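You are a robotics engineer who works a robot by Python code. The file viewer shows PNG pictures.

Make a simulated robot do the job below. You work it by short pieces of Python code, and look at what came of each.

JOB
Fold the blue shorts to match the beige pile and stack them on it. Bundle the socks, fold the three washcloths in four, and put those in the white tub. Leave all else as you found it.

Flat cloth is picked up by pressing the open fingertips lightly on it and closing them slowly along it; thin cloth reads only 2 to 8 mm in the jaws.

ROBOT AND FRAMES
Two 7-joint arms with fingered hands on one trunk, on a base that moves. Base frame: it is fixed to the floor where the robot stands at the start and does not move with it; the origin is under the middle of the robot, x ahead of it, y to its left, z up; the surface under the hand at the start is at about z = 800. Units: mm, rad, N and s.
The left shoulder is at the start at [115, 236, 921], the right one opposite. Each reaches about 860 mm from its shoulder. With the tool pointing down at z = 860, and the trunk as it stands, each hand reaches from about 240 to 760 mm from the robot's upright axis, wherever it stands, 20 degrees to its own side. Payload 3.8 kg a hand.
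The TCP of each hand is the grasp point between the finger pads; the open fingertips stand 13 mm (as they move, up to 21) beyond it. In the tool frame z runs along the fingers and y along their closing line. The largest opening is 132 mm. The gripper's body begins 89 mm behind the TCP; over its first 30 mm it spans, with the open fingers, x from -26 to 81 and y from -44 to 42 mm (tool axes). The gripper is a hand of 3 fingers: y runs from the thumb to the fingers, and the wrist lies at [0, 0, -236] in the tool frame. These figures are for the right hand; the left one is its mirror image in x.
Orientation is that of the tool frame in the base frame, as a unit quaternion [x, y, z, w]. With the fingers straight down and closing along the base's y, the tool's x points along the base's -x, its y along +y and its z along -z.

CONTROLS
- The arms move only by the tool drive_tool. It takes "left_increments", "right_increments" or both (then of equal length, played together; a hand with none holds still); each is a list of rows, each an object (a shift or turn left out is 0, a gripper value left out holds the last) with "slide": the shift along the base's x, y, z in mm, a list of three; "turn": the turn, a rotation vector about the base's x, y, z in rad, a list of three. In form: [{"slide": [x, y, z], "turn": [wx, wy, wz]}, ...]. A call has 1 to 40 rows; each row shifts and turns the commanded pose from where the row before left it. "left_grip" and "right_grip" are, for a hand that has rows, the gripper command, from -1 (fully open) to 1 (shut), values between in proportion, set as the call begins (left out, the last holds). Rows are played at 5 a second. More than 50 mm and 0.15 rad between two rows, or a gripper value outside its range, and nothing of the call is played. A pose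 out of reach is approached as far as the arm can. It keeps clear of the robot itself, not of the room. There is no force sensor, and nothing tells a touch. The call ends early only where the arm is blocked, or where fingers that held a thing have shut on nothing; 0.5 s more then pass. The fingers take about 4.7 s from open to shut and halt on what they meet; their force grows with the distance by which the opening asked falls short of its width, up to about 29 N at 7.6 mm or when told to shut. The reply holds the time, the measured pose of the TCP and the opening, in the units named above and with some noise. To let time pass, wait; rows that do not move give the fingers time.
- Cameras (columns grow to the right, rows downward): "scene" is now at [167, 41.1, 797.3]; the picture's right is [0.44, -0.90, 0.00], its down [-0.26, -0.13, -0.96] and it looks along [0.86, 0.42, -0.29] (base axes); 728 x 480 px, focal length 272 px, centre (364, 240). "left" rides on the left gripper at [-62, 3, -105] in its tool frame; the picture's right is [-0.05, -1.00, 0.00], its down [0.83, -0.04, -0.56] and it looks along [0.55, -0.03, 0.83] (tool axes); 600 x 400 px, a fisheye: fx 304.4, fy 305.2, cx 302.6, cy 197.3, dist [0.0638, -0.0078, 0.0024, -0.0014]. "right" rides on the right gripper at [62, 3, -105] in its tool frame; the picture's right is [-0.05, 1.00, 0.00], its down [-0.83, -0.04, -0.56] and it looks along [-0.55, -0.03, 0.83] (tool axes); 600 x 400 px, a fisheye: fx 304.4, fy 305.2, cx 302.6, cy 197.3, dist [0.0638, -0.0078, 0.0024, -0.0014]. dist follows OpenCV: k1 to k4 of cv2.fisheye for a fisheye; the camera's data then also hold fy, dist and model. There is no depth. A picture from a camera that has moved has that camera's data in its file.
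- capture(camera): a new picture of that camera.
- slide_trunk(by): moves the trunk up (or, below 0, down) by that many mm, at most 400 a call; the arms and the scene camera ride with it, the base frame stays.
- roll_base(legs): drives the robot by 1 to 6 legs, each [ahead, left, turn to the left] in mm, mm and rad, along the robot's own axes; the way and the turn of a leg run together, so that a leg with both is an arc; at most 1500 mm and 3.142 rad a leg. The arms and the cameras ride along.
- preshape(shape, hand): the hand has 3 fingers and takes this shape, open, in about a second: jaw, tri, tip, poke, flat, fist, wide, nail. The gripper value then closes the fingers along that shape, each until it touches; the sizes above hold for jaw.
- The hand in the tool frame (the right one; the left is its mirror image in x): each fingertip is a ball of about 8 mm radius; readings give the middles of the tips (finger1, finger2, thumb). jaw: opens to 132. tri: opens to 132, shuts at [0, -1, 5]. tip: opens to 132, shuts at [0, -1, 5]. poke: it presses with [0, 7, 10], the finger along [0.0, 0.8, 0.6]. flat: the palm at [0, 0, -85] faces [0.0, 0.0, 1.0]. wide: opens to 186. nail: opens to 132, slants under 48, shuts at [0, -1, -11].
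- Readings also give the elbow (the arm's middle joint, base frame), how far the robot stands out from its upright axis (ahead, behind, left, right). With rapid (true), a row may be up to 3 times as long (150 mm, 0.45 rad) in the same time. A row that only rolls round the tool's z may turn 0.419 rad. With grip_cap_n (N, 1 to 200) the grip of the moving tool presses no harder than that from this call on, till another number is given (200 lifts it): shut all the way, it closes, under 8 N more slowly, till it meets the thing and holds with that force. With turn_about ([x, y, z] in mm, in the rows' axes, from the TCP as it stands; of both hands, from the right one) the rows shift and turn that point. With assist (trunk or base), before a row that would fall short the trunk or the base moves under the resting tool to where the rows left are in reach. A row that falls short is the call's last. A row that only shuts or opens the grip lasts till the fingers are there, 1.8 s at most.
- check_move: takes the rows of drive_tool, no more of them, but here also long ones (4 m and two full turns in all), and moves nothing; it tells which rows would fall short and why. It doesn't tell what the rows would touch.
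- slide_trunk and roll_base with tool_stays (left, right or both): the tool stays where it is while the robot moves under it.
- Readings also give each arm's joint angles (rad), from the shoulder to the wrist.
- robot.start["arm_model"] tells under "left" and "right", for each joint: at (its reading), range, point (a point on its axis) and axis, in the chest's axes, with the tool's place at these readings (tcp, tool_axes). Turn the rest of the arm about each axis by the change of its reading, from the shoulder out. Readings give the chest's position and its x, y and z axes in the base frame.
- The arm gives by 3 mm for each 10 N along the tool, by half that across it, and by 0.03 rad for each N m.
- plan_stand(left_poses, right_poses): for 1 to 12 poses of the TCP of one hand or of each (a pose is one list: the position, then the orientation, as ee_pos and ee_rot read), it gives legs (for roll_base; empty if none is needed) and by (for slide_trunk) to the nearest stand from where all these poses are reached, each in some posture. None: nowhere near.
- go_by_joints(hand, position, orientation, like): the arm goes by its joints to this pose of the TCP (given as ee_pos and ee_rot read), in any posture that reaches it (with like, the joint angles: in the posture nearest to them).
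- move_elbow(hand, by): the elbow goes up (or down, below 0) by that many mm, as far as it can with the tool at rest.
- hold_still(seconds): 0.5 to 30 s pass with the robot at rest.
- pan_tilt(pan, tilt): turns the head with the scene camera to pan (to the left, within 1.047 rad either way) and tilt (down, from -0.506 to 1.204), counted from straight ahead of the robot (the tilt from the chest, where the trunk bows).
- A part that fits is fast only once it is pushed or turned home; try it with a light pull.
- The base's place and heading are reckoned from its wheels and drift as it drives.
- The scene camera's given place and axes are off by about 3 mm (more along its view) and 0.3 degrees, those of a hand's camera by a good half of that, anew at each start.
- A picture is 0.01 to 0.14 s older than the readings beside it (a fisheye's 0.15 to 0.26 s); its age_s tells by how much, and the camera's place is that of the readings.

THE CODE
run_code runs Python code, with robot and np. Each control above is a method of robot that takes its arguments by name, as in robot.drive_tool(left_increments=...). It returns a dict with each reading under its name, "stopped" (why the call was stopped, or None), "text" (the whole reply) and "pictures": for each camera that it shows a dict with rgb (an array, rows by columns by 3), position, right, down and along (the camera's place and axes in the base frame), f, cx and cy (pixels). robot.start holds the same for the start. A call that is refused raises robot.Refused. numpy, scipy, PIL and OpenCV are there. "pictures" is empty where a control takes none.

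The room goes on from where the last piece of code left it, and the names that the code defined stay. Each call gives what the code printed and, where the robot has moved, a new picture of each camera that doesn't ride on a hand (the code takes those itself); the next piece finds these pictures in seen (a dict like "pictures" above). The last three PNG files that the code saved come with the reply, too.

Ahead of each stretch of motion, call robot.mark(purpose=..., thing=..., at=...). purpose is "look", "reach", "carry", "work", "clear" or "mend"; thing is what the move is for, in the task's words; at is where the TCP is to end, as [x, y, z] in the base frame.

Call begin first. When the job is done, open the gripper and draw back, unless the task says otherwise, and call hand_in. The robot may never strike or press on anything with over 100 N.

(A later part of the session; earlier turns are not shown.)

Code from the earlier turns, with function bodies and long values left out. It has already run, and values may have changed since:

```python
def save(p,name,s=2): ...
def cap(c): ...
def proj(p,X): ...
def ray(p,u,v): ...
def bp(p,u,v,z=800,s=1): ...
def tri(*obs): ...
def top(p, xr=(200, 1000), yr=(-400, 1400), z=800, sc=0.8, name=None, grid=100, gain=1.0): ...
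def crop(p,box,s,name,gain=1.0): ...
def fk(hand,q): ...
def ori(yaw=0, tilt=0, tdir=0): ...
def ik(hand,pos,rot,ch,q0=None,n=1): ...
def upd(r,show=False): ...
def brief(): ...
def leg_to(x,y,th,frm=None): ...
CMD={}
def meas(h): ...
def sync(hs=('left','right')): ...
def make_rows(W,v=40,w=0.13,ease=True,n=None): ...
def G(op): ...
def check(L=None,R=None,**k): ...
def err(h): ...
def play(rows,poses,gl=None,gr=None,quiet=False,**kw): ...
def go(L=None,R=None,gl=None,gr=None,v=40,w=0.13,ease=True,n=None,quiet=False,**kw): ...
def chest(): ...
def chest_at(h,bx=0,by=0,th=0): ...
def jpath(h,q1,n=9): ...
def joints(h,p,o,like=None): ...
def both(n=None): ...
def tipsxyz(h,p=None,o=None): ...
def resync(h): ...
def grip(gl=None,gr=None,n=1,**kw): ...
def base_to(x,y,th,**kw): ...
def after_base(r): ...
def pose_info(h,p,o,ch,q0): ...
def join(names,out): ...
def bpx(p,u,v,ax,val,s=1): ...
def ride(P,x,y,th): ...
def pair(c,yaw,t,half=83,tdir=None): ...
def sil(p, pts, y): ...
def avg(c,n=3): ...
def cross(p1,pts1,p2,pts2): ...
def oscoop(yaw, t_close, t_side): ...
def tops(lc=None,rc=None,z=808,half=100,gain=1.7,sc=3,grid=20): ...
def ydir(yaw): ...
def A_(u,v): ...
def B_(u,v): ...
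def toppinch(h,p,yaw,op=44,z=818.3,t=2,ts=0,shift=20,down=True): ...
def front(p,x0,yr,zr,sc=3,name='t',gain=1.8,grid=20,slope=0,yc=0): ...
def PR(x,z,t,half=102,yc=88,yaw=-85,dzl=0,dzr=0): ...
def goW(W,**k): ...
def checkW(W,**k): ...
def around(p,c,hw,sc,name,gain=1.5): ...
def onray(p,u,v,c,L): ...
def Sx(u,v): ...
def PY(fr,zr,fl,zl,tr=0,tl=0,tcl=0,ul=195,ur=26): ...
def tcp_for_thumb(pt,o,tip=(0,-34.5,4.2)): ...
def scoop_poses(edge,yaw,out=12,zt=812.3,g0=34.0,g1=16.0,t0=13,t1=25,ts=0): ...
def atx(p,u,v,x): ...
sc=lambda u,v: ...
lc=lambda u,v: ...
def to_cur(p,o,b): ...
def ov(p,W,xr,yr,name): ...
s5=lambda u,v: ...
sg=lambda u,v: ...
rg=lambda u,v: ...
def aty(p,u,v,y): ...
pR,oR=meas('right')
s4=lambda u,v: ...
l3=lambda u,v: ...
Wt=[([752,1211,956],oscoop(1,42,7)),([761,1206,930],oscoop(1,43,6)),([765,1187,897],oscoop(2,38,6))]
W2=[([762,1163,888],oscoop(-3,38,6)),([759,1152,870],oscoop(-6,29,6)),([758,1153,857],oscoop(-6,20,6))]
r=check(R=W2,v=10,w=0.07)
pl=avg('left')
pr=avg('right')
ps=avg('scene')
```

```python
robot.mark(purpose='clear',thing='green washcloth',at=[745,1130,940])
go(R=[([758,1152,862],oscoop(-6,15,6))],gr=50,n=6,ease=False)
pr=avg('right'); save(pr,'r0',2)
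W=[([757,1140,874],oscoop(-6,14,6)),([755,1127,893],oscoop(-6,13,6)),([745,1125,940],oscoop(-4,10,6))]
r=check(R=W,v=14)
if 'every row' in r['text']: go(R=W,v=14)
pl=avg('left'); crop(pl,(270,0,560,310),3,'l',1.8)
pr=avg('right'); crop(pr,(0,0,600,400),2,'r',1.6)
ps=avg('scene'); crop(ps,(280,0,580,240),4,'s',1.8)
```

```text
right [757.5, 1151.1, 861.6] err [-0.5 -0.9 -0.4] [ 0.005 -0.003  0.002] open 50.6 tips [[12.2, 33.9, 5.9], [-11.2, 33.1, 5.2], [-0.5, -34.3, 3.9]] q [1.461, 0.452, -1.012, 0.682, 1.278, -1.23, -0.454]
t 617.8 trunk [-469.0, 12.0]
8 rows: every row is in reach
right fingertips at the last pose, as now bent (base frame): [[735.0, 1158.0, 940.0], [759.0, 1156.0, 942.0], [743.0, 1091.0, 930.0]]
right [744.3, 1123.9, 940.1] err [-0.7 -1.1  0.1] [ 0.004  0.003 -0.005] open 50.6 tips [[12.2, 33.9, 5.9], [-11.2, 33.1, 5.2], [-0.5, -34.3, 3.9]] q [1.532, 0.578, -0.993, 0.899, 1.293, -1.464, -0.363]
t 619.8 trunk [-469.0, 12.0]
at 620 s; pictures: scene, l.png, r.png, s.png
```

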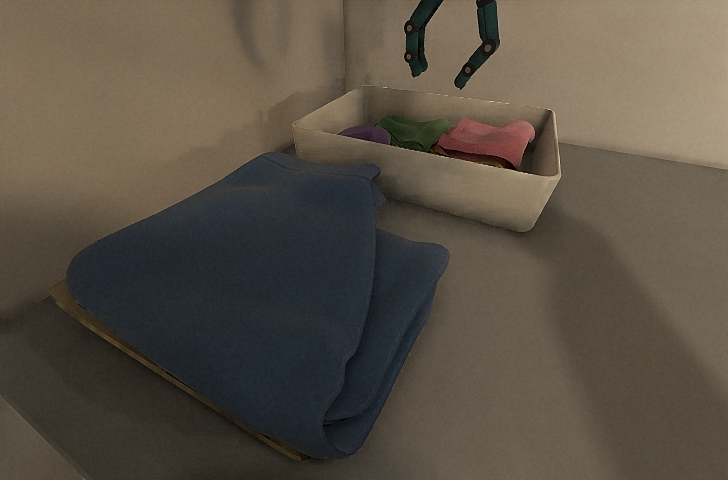

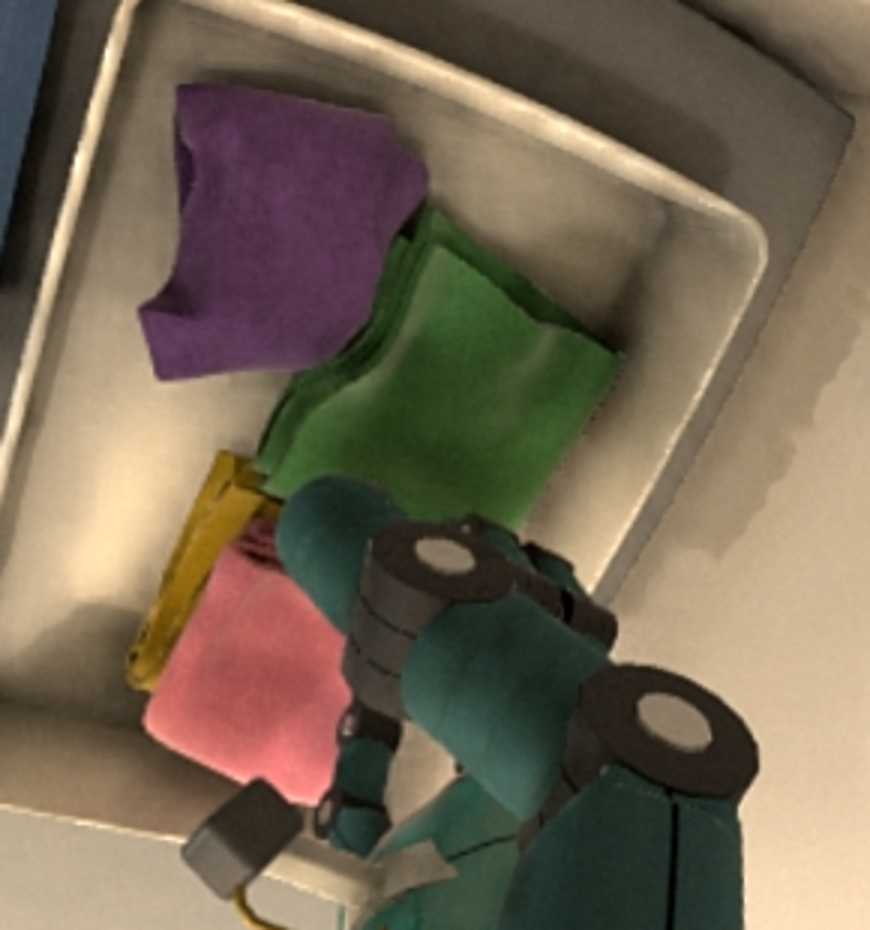

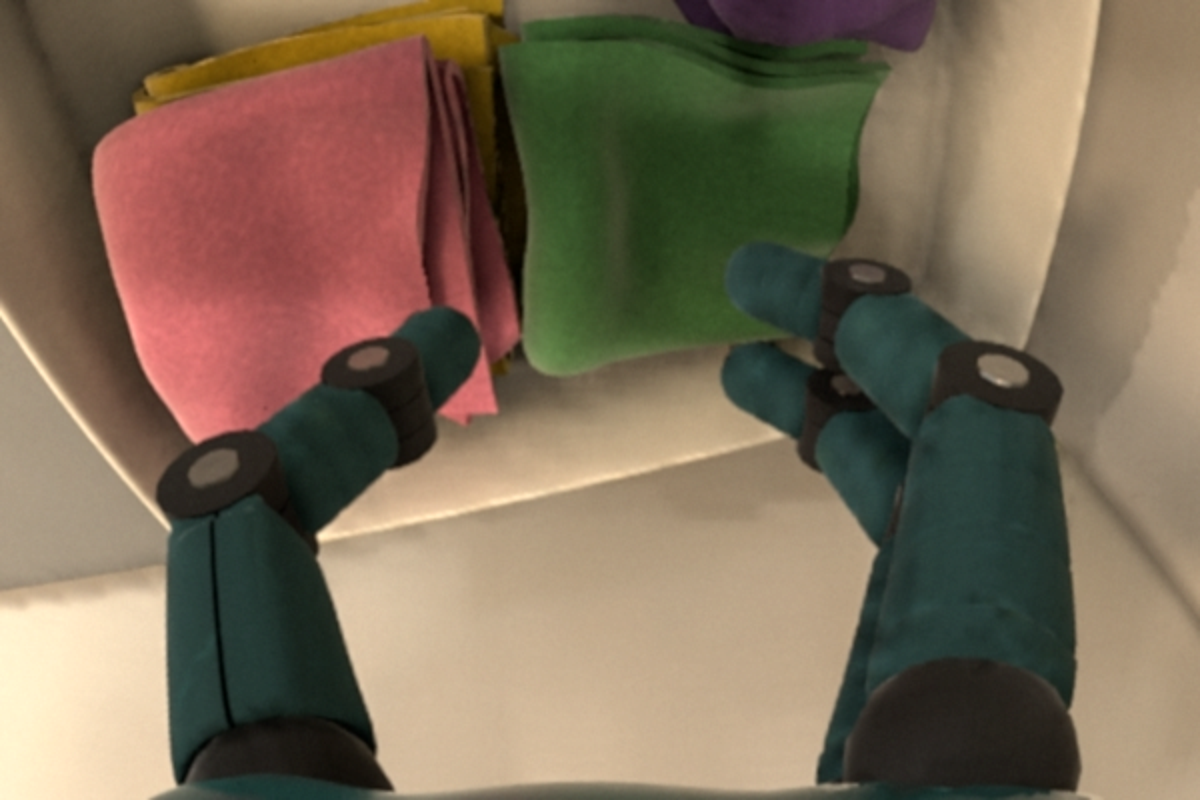

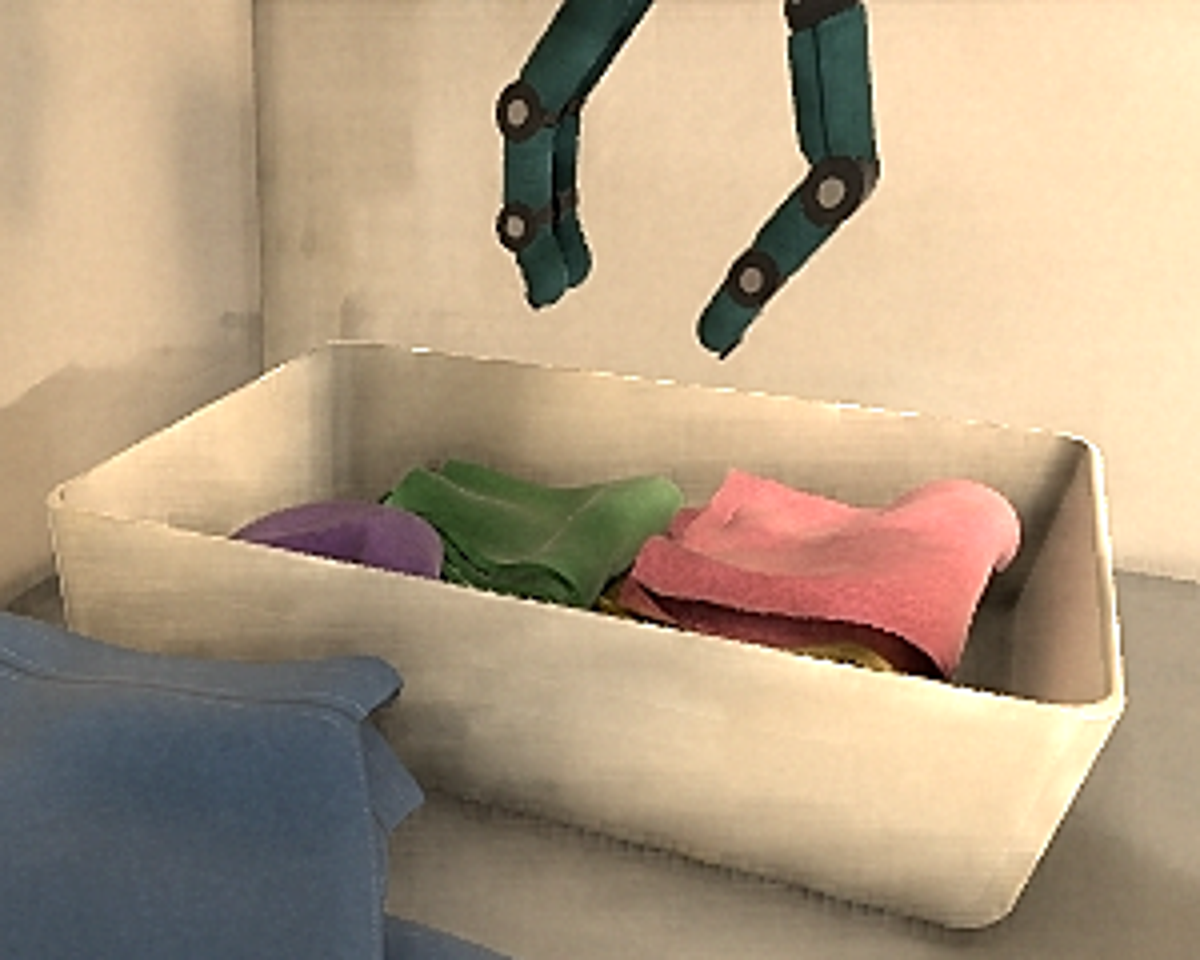

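```python
pr=avg('right',5); crop(pr,(170,0,300,230),5,'r',1.8)
top(pr,xr=(660,860),yr=(930,1300),z=845,sc=3.5,name='rt',grid=20,gain=1.7)
pl=avg('left',5); top(pl,xr=(200,880),yr=(880,1360),z=855,sc=1.6,name='lt',grid=50,gain=1.7)
```

```text
at 620 s; pictures: r.png, rt.png, lt.png
```

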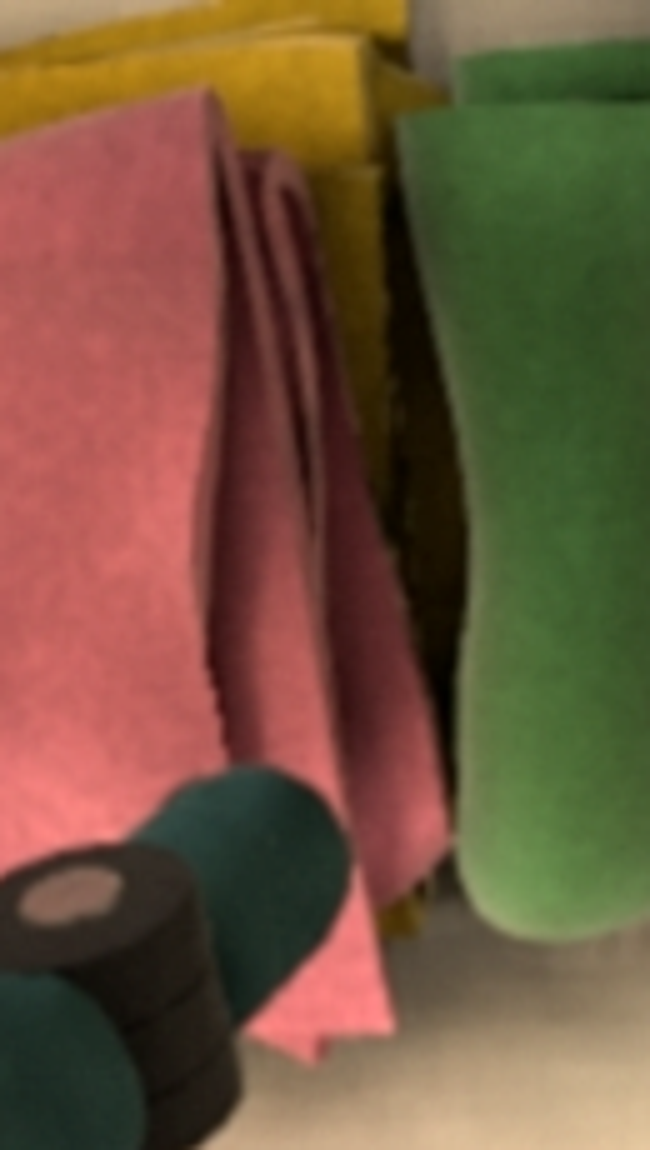

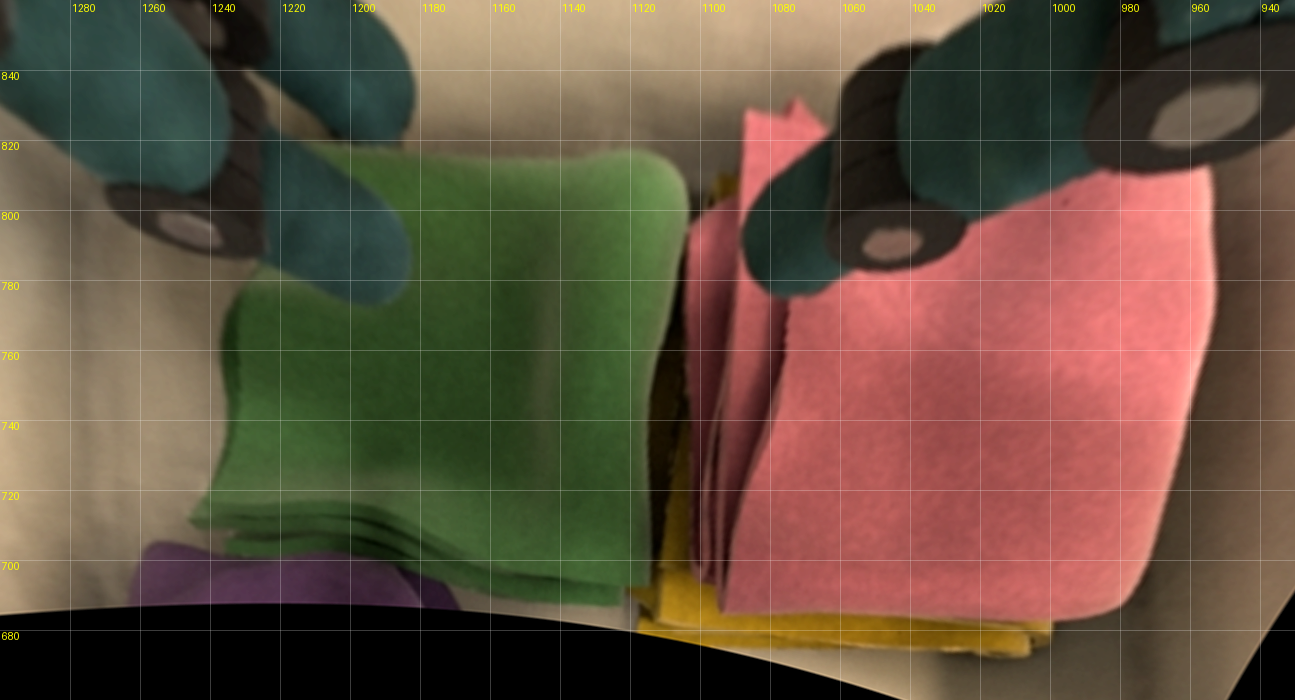

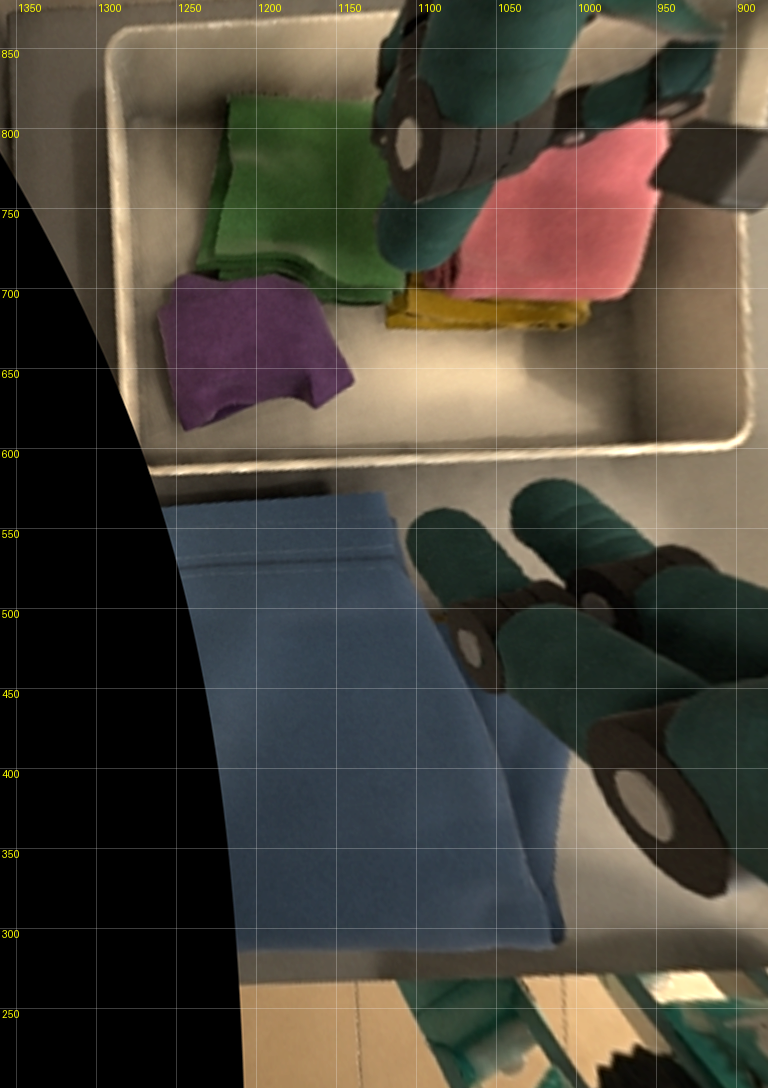

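```python
robot.mark(purpose='clear',thing='green washcloth',at=[735,1125,960])
pL,oL=CMD['left']
go(L=[(pL,oL)],R=[([738,1126,960],oscoop(-3,6,6))],gl=132,gr=132,n=12,ease=True)
pr=avg('right',6); crop(pr,(150,90,300,240),7,'r',1.8)
pl=avg('left',6); crop(pl,(310,130,450,270),7,'l',2.0)
ps=avg('scene',6); crop(ps,(420,100,540,180),9,'s',2.0)
```

```text
left [600.7, 1192.3, 1084.2] err [-0.1 -0.4 -0.4] [ 0.001  0.002 -0.   ] open 130.1 tips [[-11.9, 75.1, 5.1], [12.0, 73.7, 5.2], [0.6, -75.0, 4.3]] q [2.087, 0.384, -1.595, 0.74, -1.122, 1.625, 0.483]
right [737.0, 1125.5, 958.9] err [-1.  -0.5 -1.1] [ 0.002  0.001 -0.003] open 131.0 tips [[11.8, 74.1, 4.2], [-11.9, 74.8, 4.6], [0.0, -73.6, 4.3]] q [1.611, 0.548, -1.054, 0.841, 1.332, -1.529, -0.372]
t 622.6 trunk [-469.0, 12.0]
at 623 s; pictures: scene, r.png, l.png, s.png
```

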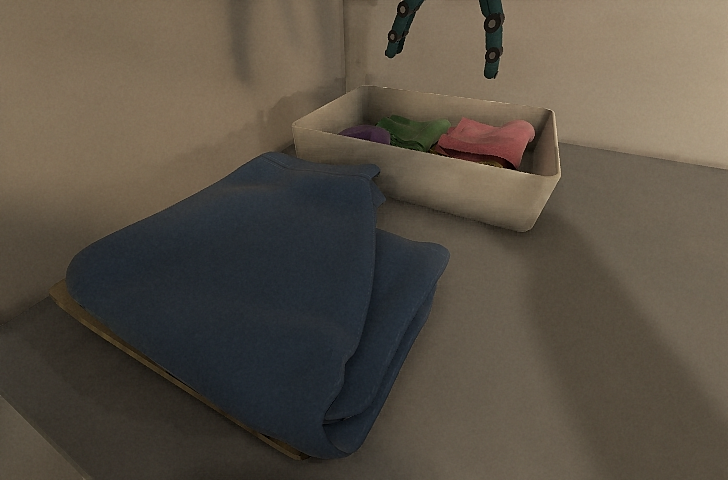

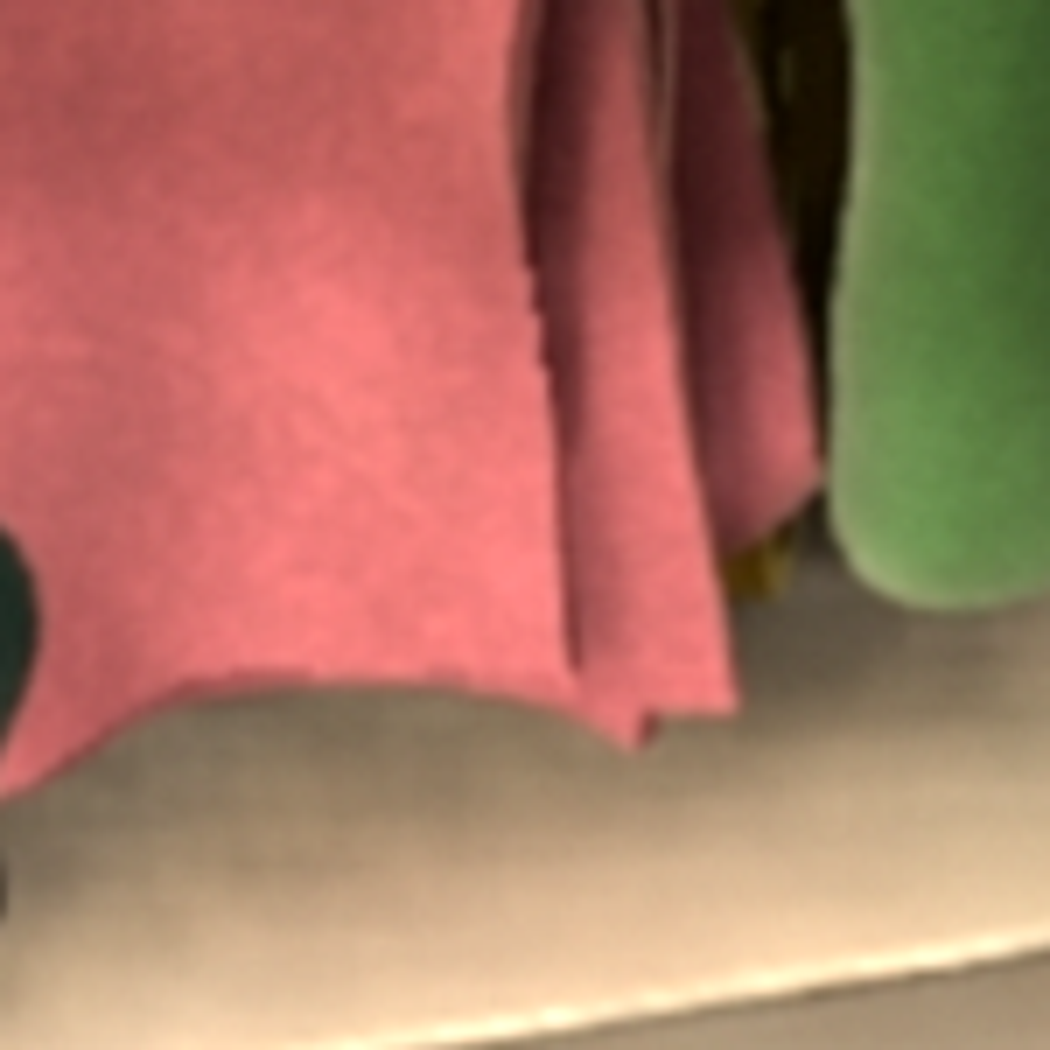

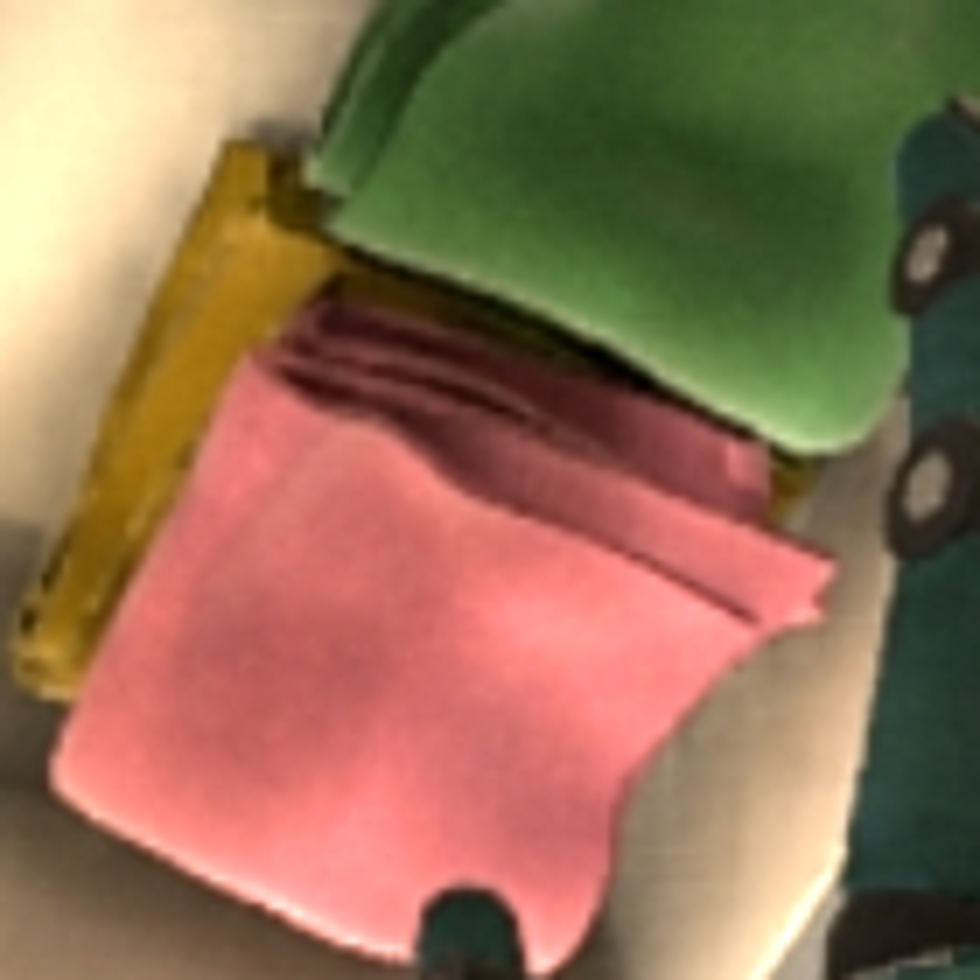

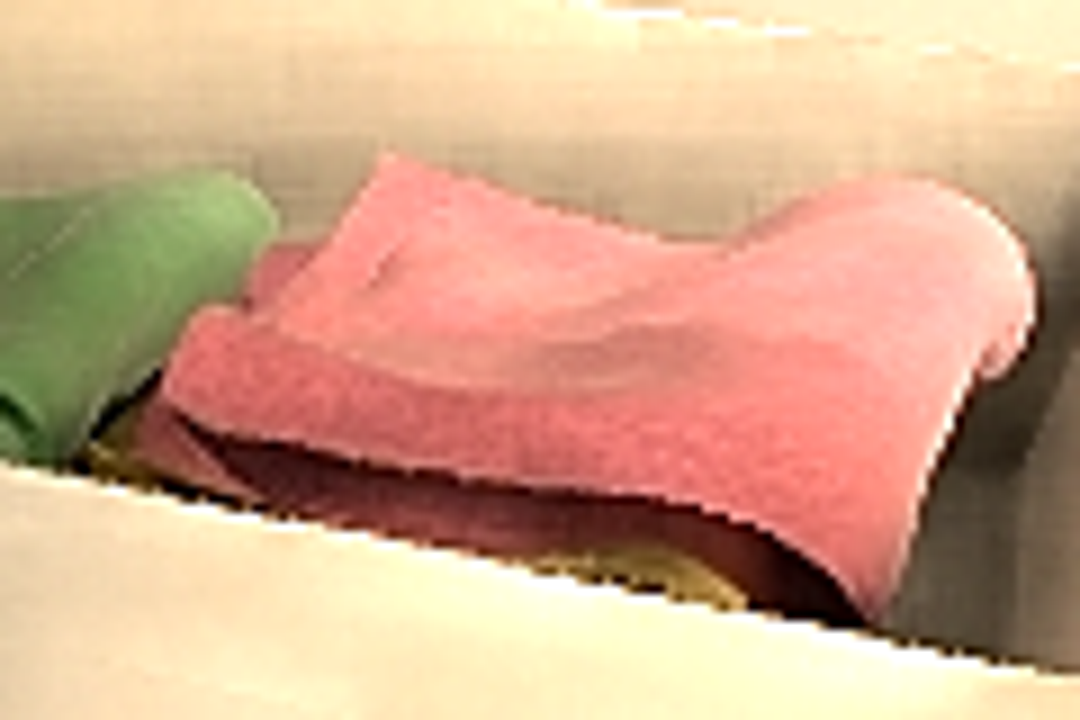

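```python
r7=lambda u,v:(150+(u+.5)/7-.5,90+(v+.5)/7-.5); l7=lambda u,v:(310+(u+.5)/7-.5,130+(v+.5)/7-.5); s9=lambda u,v:(420+(u+.5)/9-.5,100+(v+.5)/9-.5)
for n,a,b in [('bottom',(820,475),(760,440)),('bottom edge',(725,555),(770,520)),('2nd',(735,710),(835,570)),('3rd',(640,748),(825,620)),('top',(578,695),(760,625))]:
    print(n,tri((pr,*r7(*a)),(pl,*l7(*b))),[bp(pr,*r7(*a),z).round().tolist() for z in (840,852)])
print(tri((pr,*r7(735,710)),(ps,*s9(385,152))),tri((pr,*r7(820,475)),(ps,*s9(278,243))))
```

```text
bottom (array([ 776.3, 1106.4,  879.1]), [4.2, 4.2]) [[795.0, 1103.0, 840.0], [788.0, 1104.0, 852.0]]
bottom edge (array([ 779.6, 1096.6,  888.1]), [5.5, 5.5]) [[804.0, 1090.0, 840.0], [797.0, 1091.0, 852.0]]
2nd (array([ 794.4, 1094.1,  892.8]), [5.3, 5.3]) [[828.0, 1086.0, 840.0], [819.0, 1088.0, 852.0]]
3rd (array([ 798.7, 1083.5,  891.9]), [5.9, 5.9]) [[832.0, 1073.0, 840.0], [822.0, 1076.0, 852.0]]
top (array([ 785.7, 1080.5,  896.4]), [4.3, 4.3]) [[822.0, 1067.0, 840.0], [813.0, 1070.0, 852.0]]
(array([ 818.6, 1085. ,  854.9]), [3.9, 3.9]) (array([ 796. , 1098.7,  841.8]), [4.6, 4.6])
at 623 s; pictures: none, as the robot has not moved
```

```python
W=[([715,1060,1010],oscoop(3,6,4)),([600,860,1050],oscoop(22,4,0))]
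r=check(R=W,v=35)
if 'every row' in r['text']:
    robot.mark(purpose='clear',thing='white tub',at=[600,860,1050])
    go(R=W,v=35)
pl=avg('left',5); crop(pl,(0,0,600,400),2,'l',1.7)
pr=avg('right',5); crop(pr,(0,0,600,400),2,'r',1.5)
ps=avg('scene',5); crop(ps,(0,40,620,480),2,'s',1.7)
```

```text
11 rows: every row is in reach
right fingertips at the last pose, as now bent (base frame): [[561.0, 923.0, 1050.0], [583.0, 932.0, 1050.0], [627.0, 791.0, 1041.0]]
right [599.4, 858.4, 1050.0] err [-0.6 -1.6  0. ] [ 0.003  0.001 -0.003] open 131.0 tips [[11.8, 74.1, 4.2], [-11.9, 74.8, 4.6], [0.0, -73.6, 4.3]] q [1.283, 1.436, -0.73, 2.025, 1.806, -1.73, -0.468]
t 625.2 trunk [-469.0, 12.0]
at 625 s; pictures: scene, l.png, r.png, s.png
```

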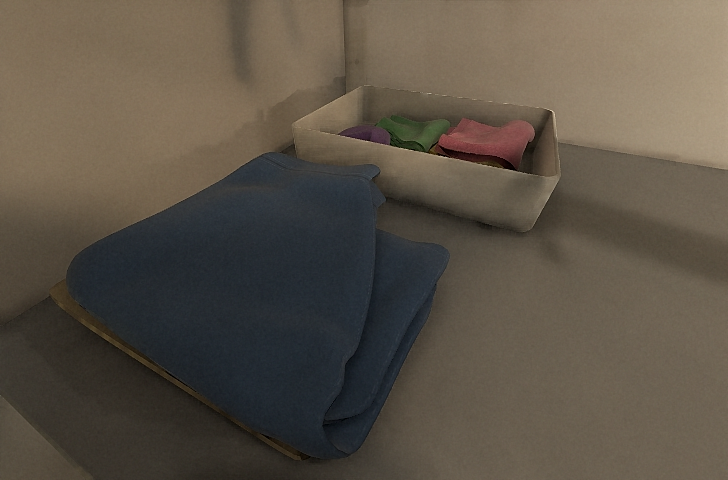

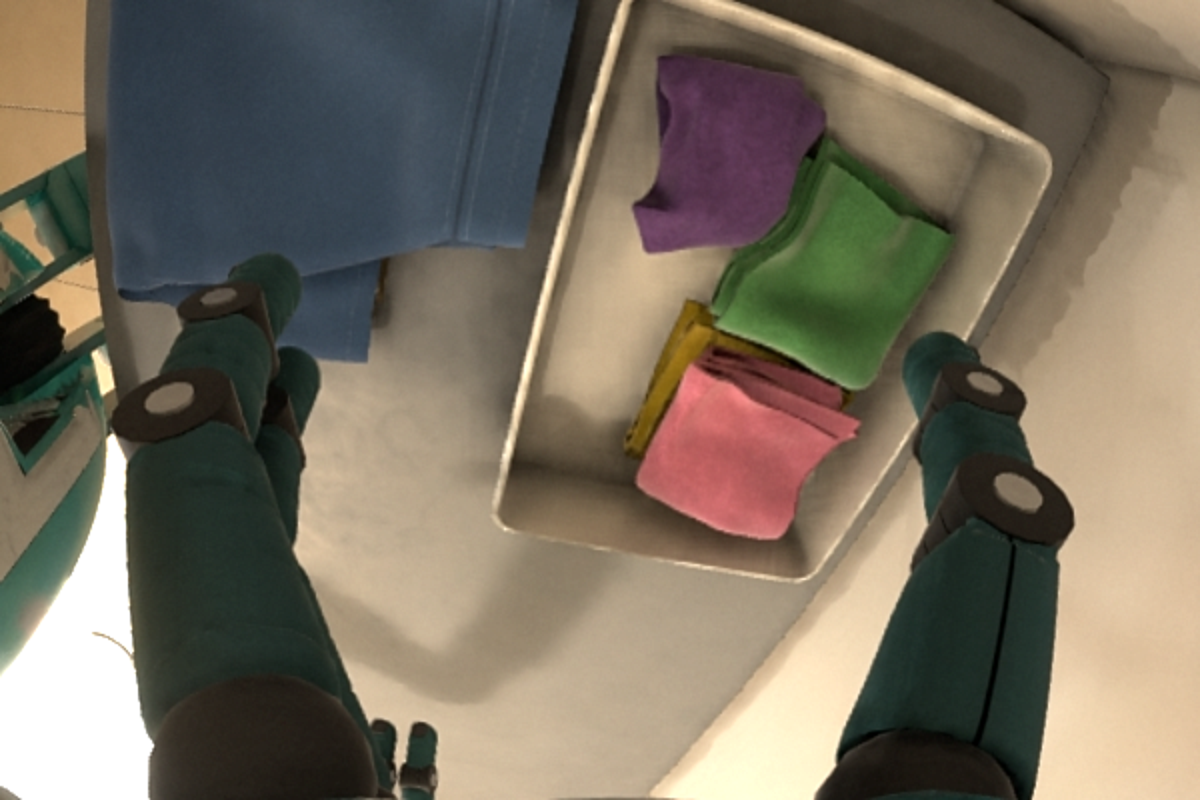

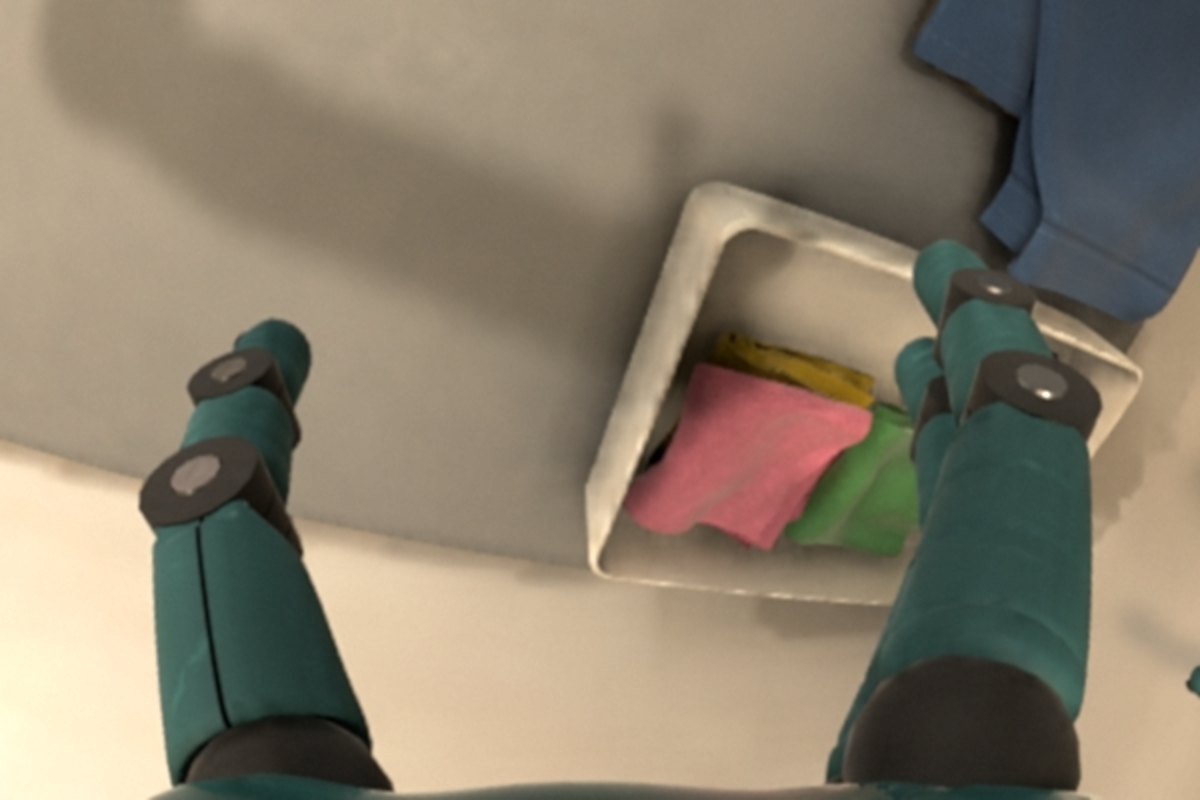

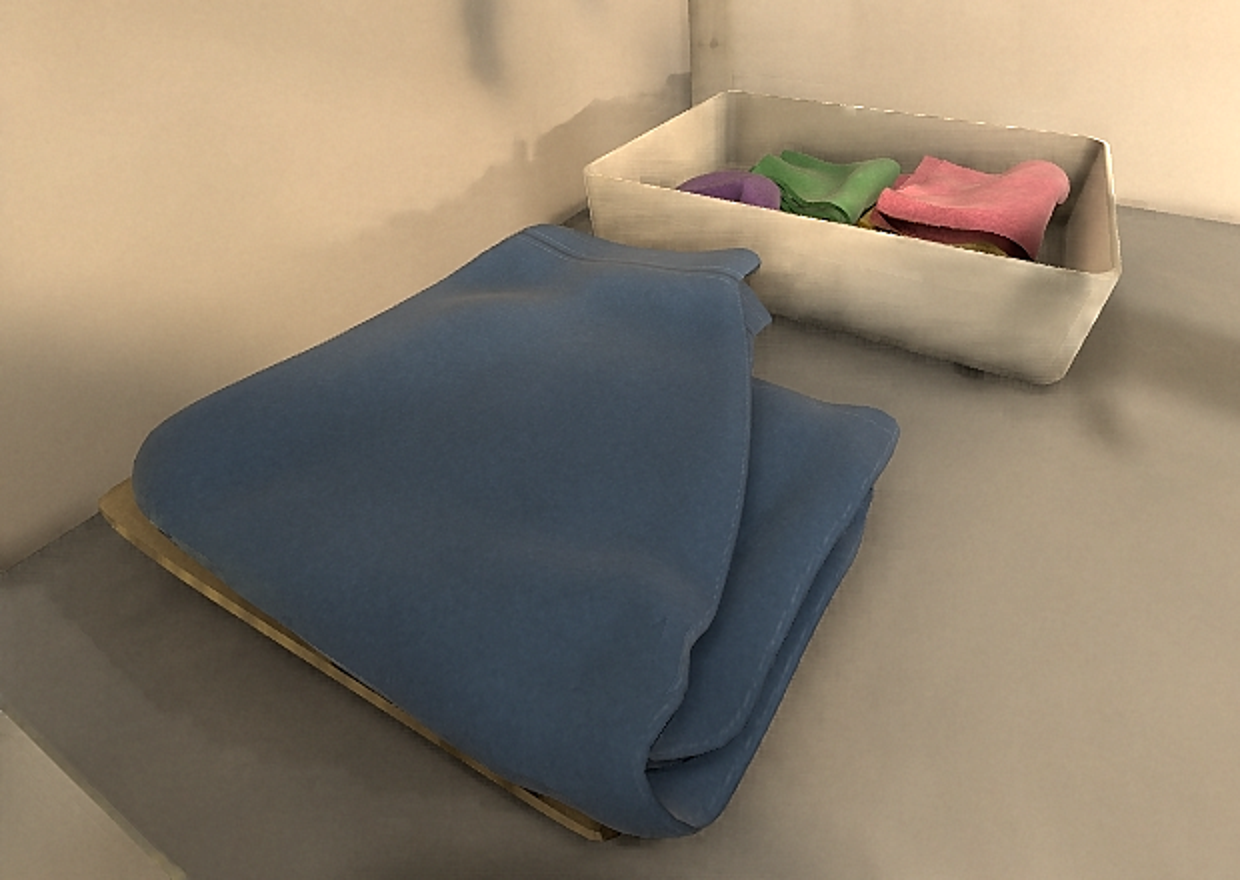

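Request:
hand_in()

```text
Handed in.
```

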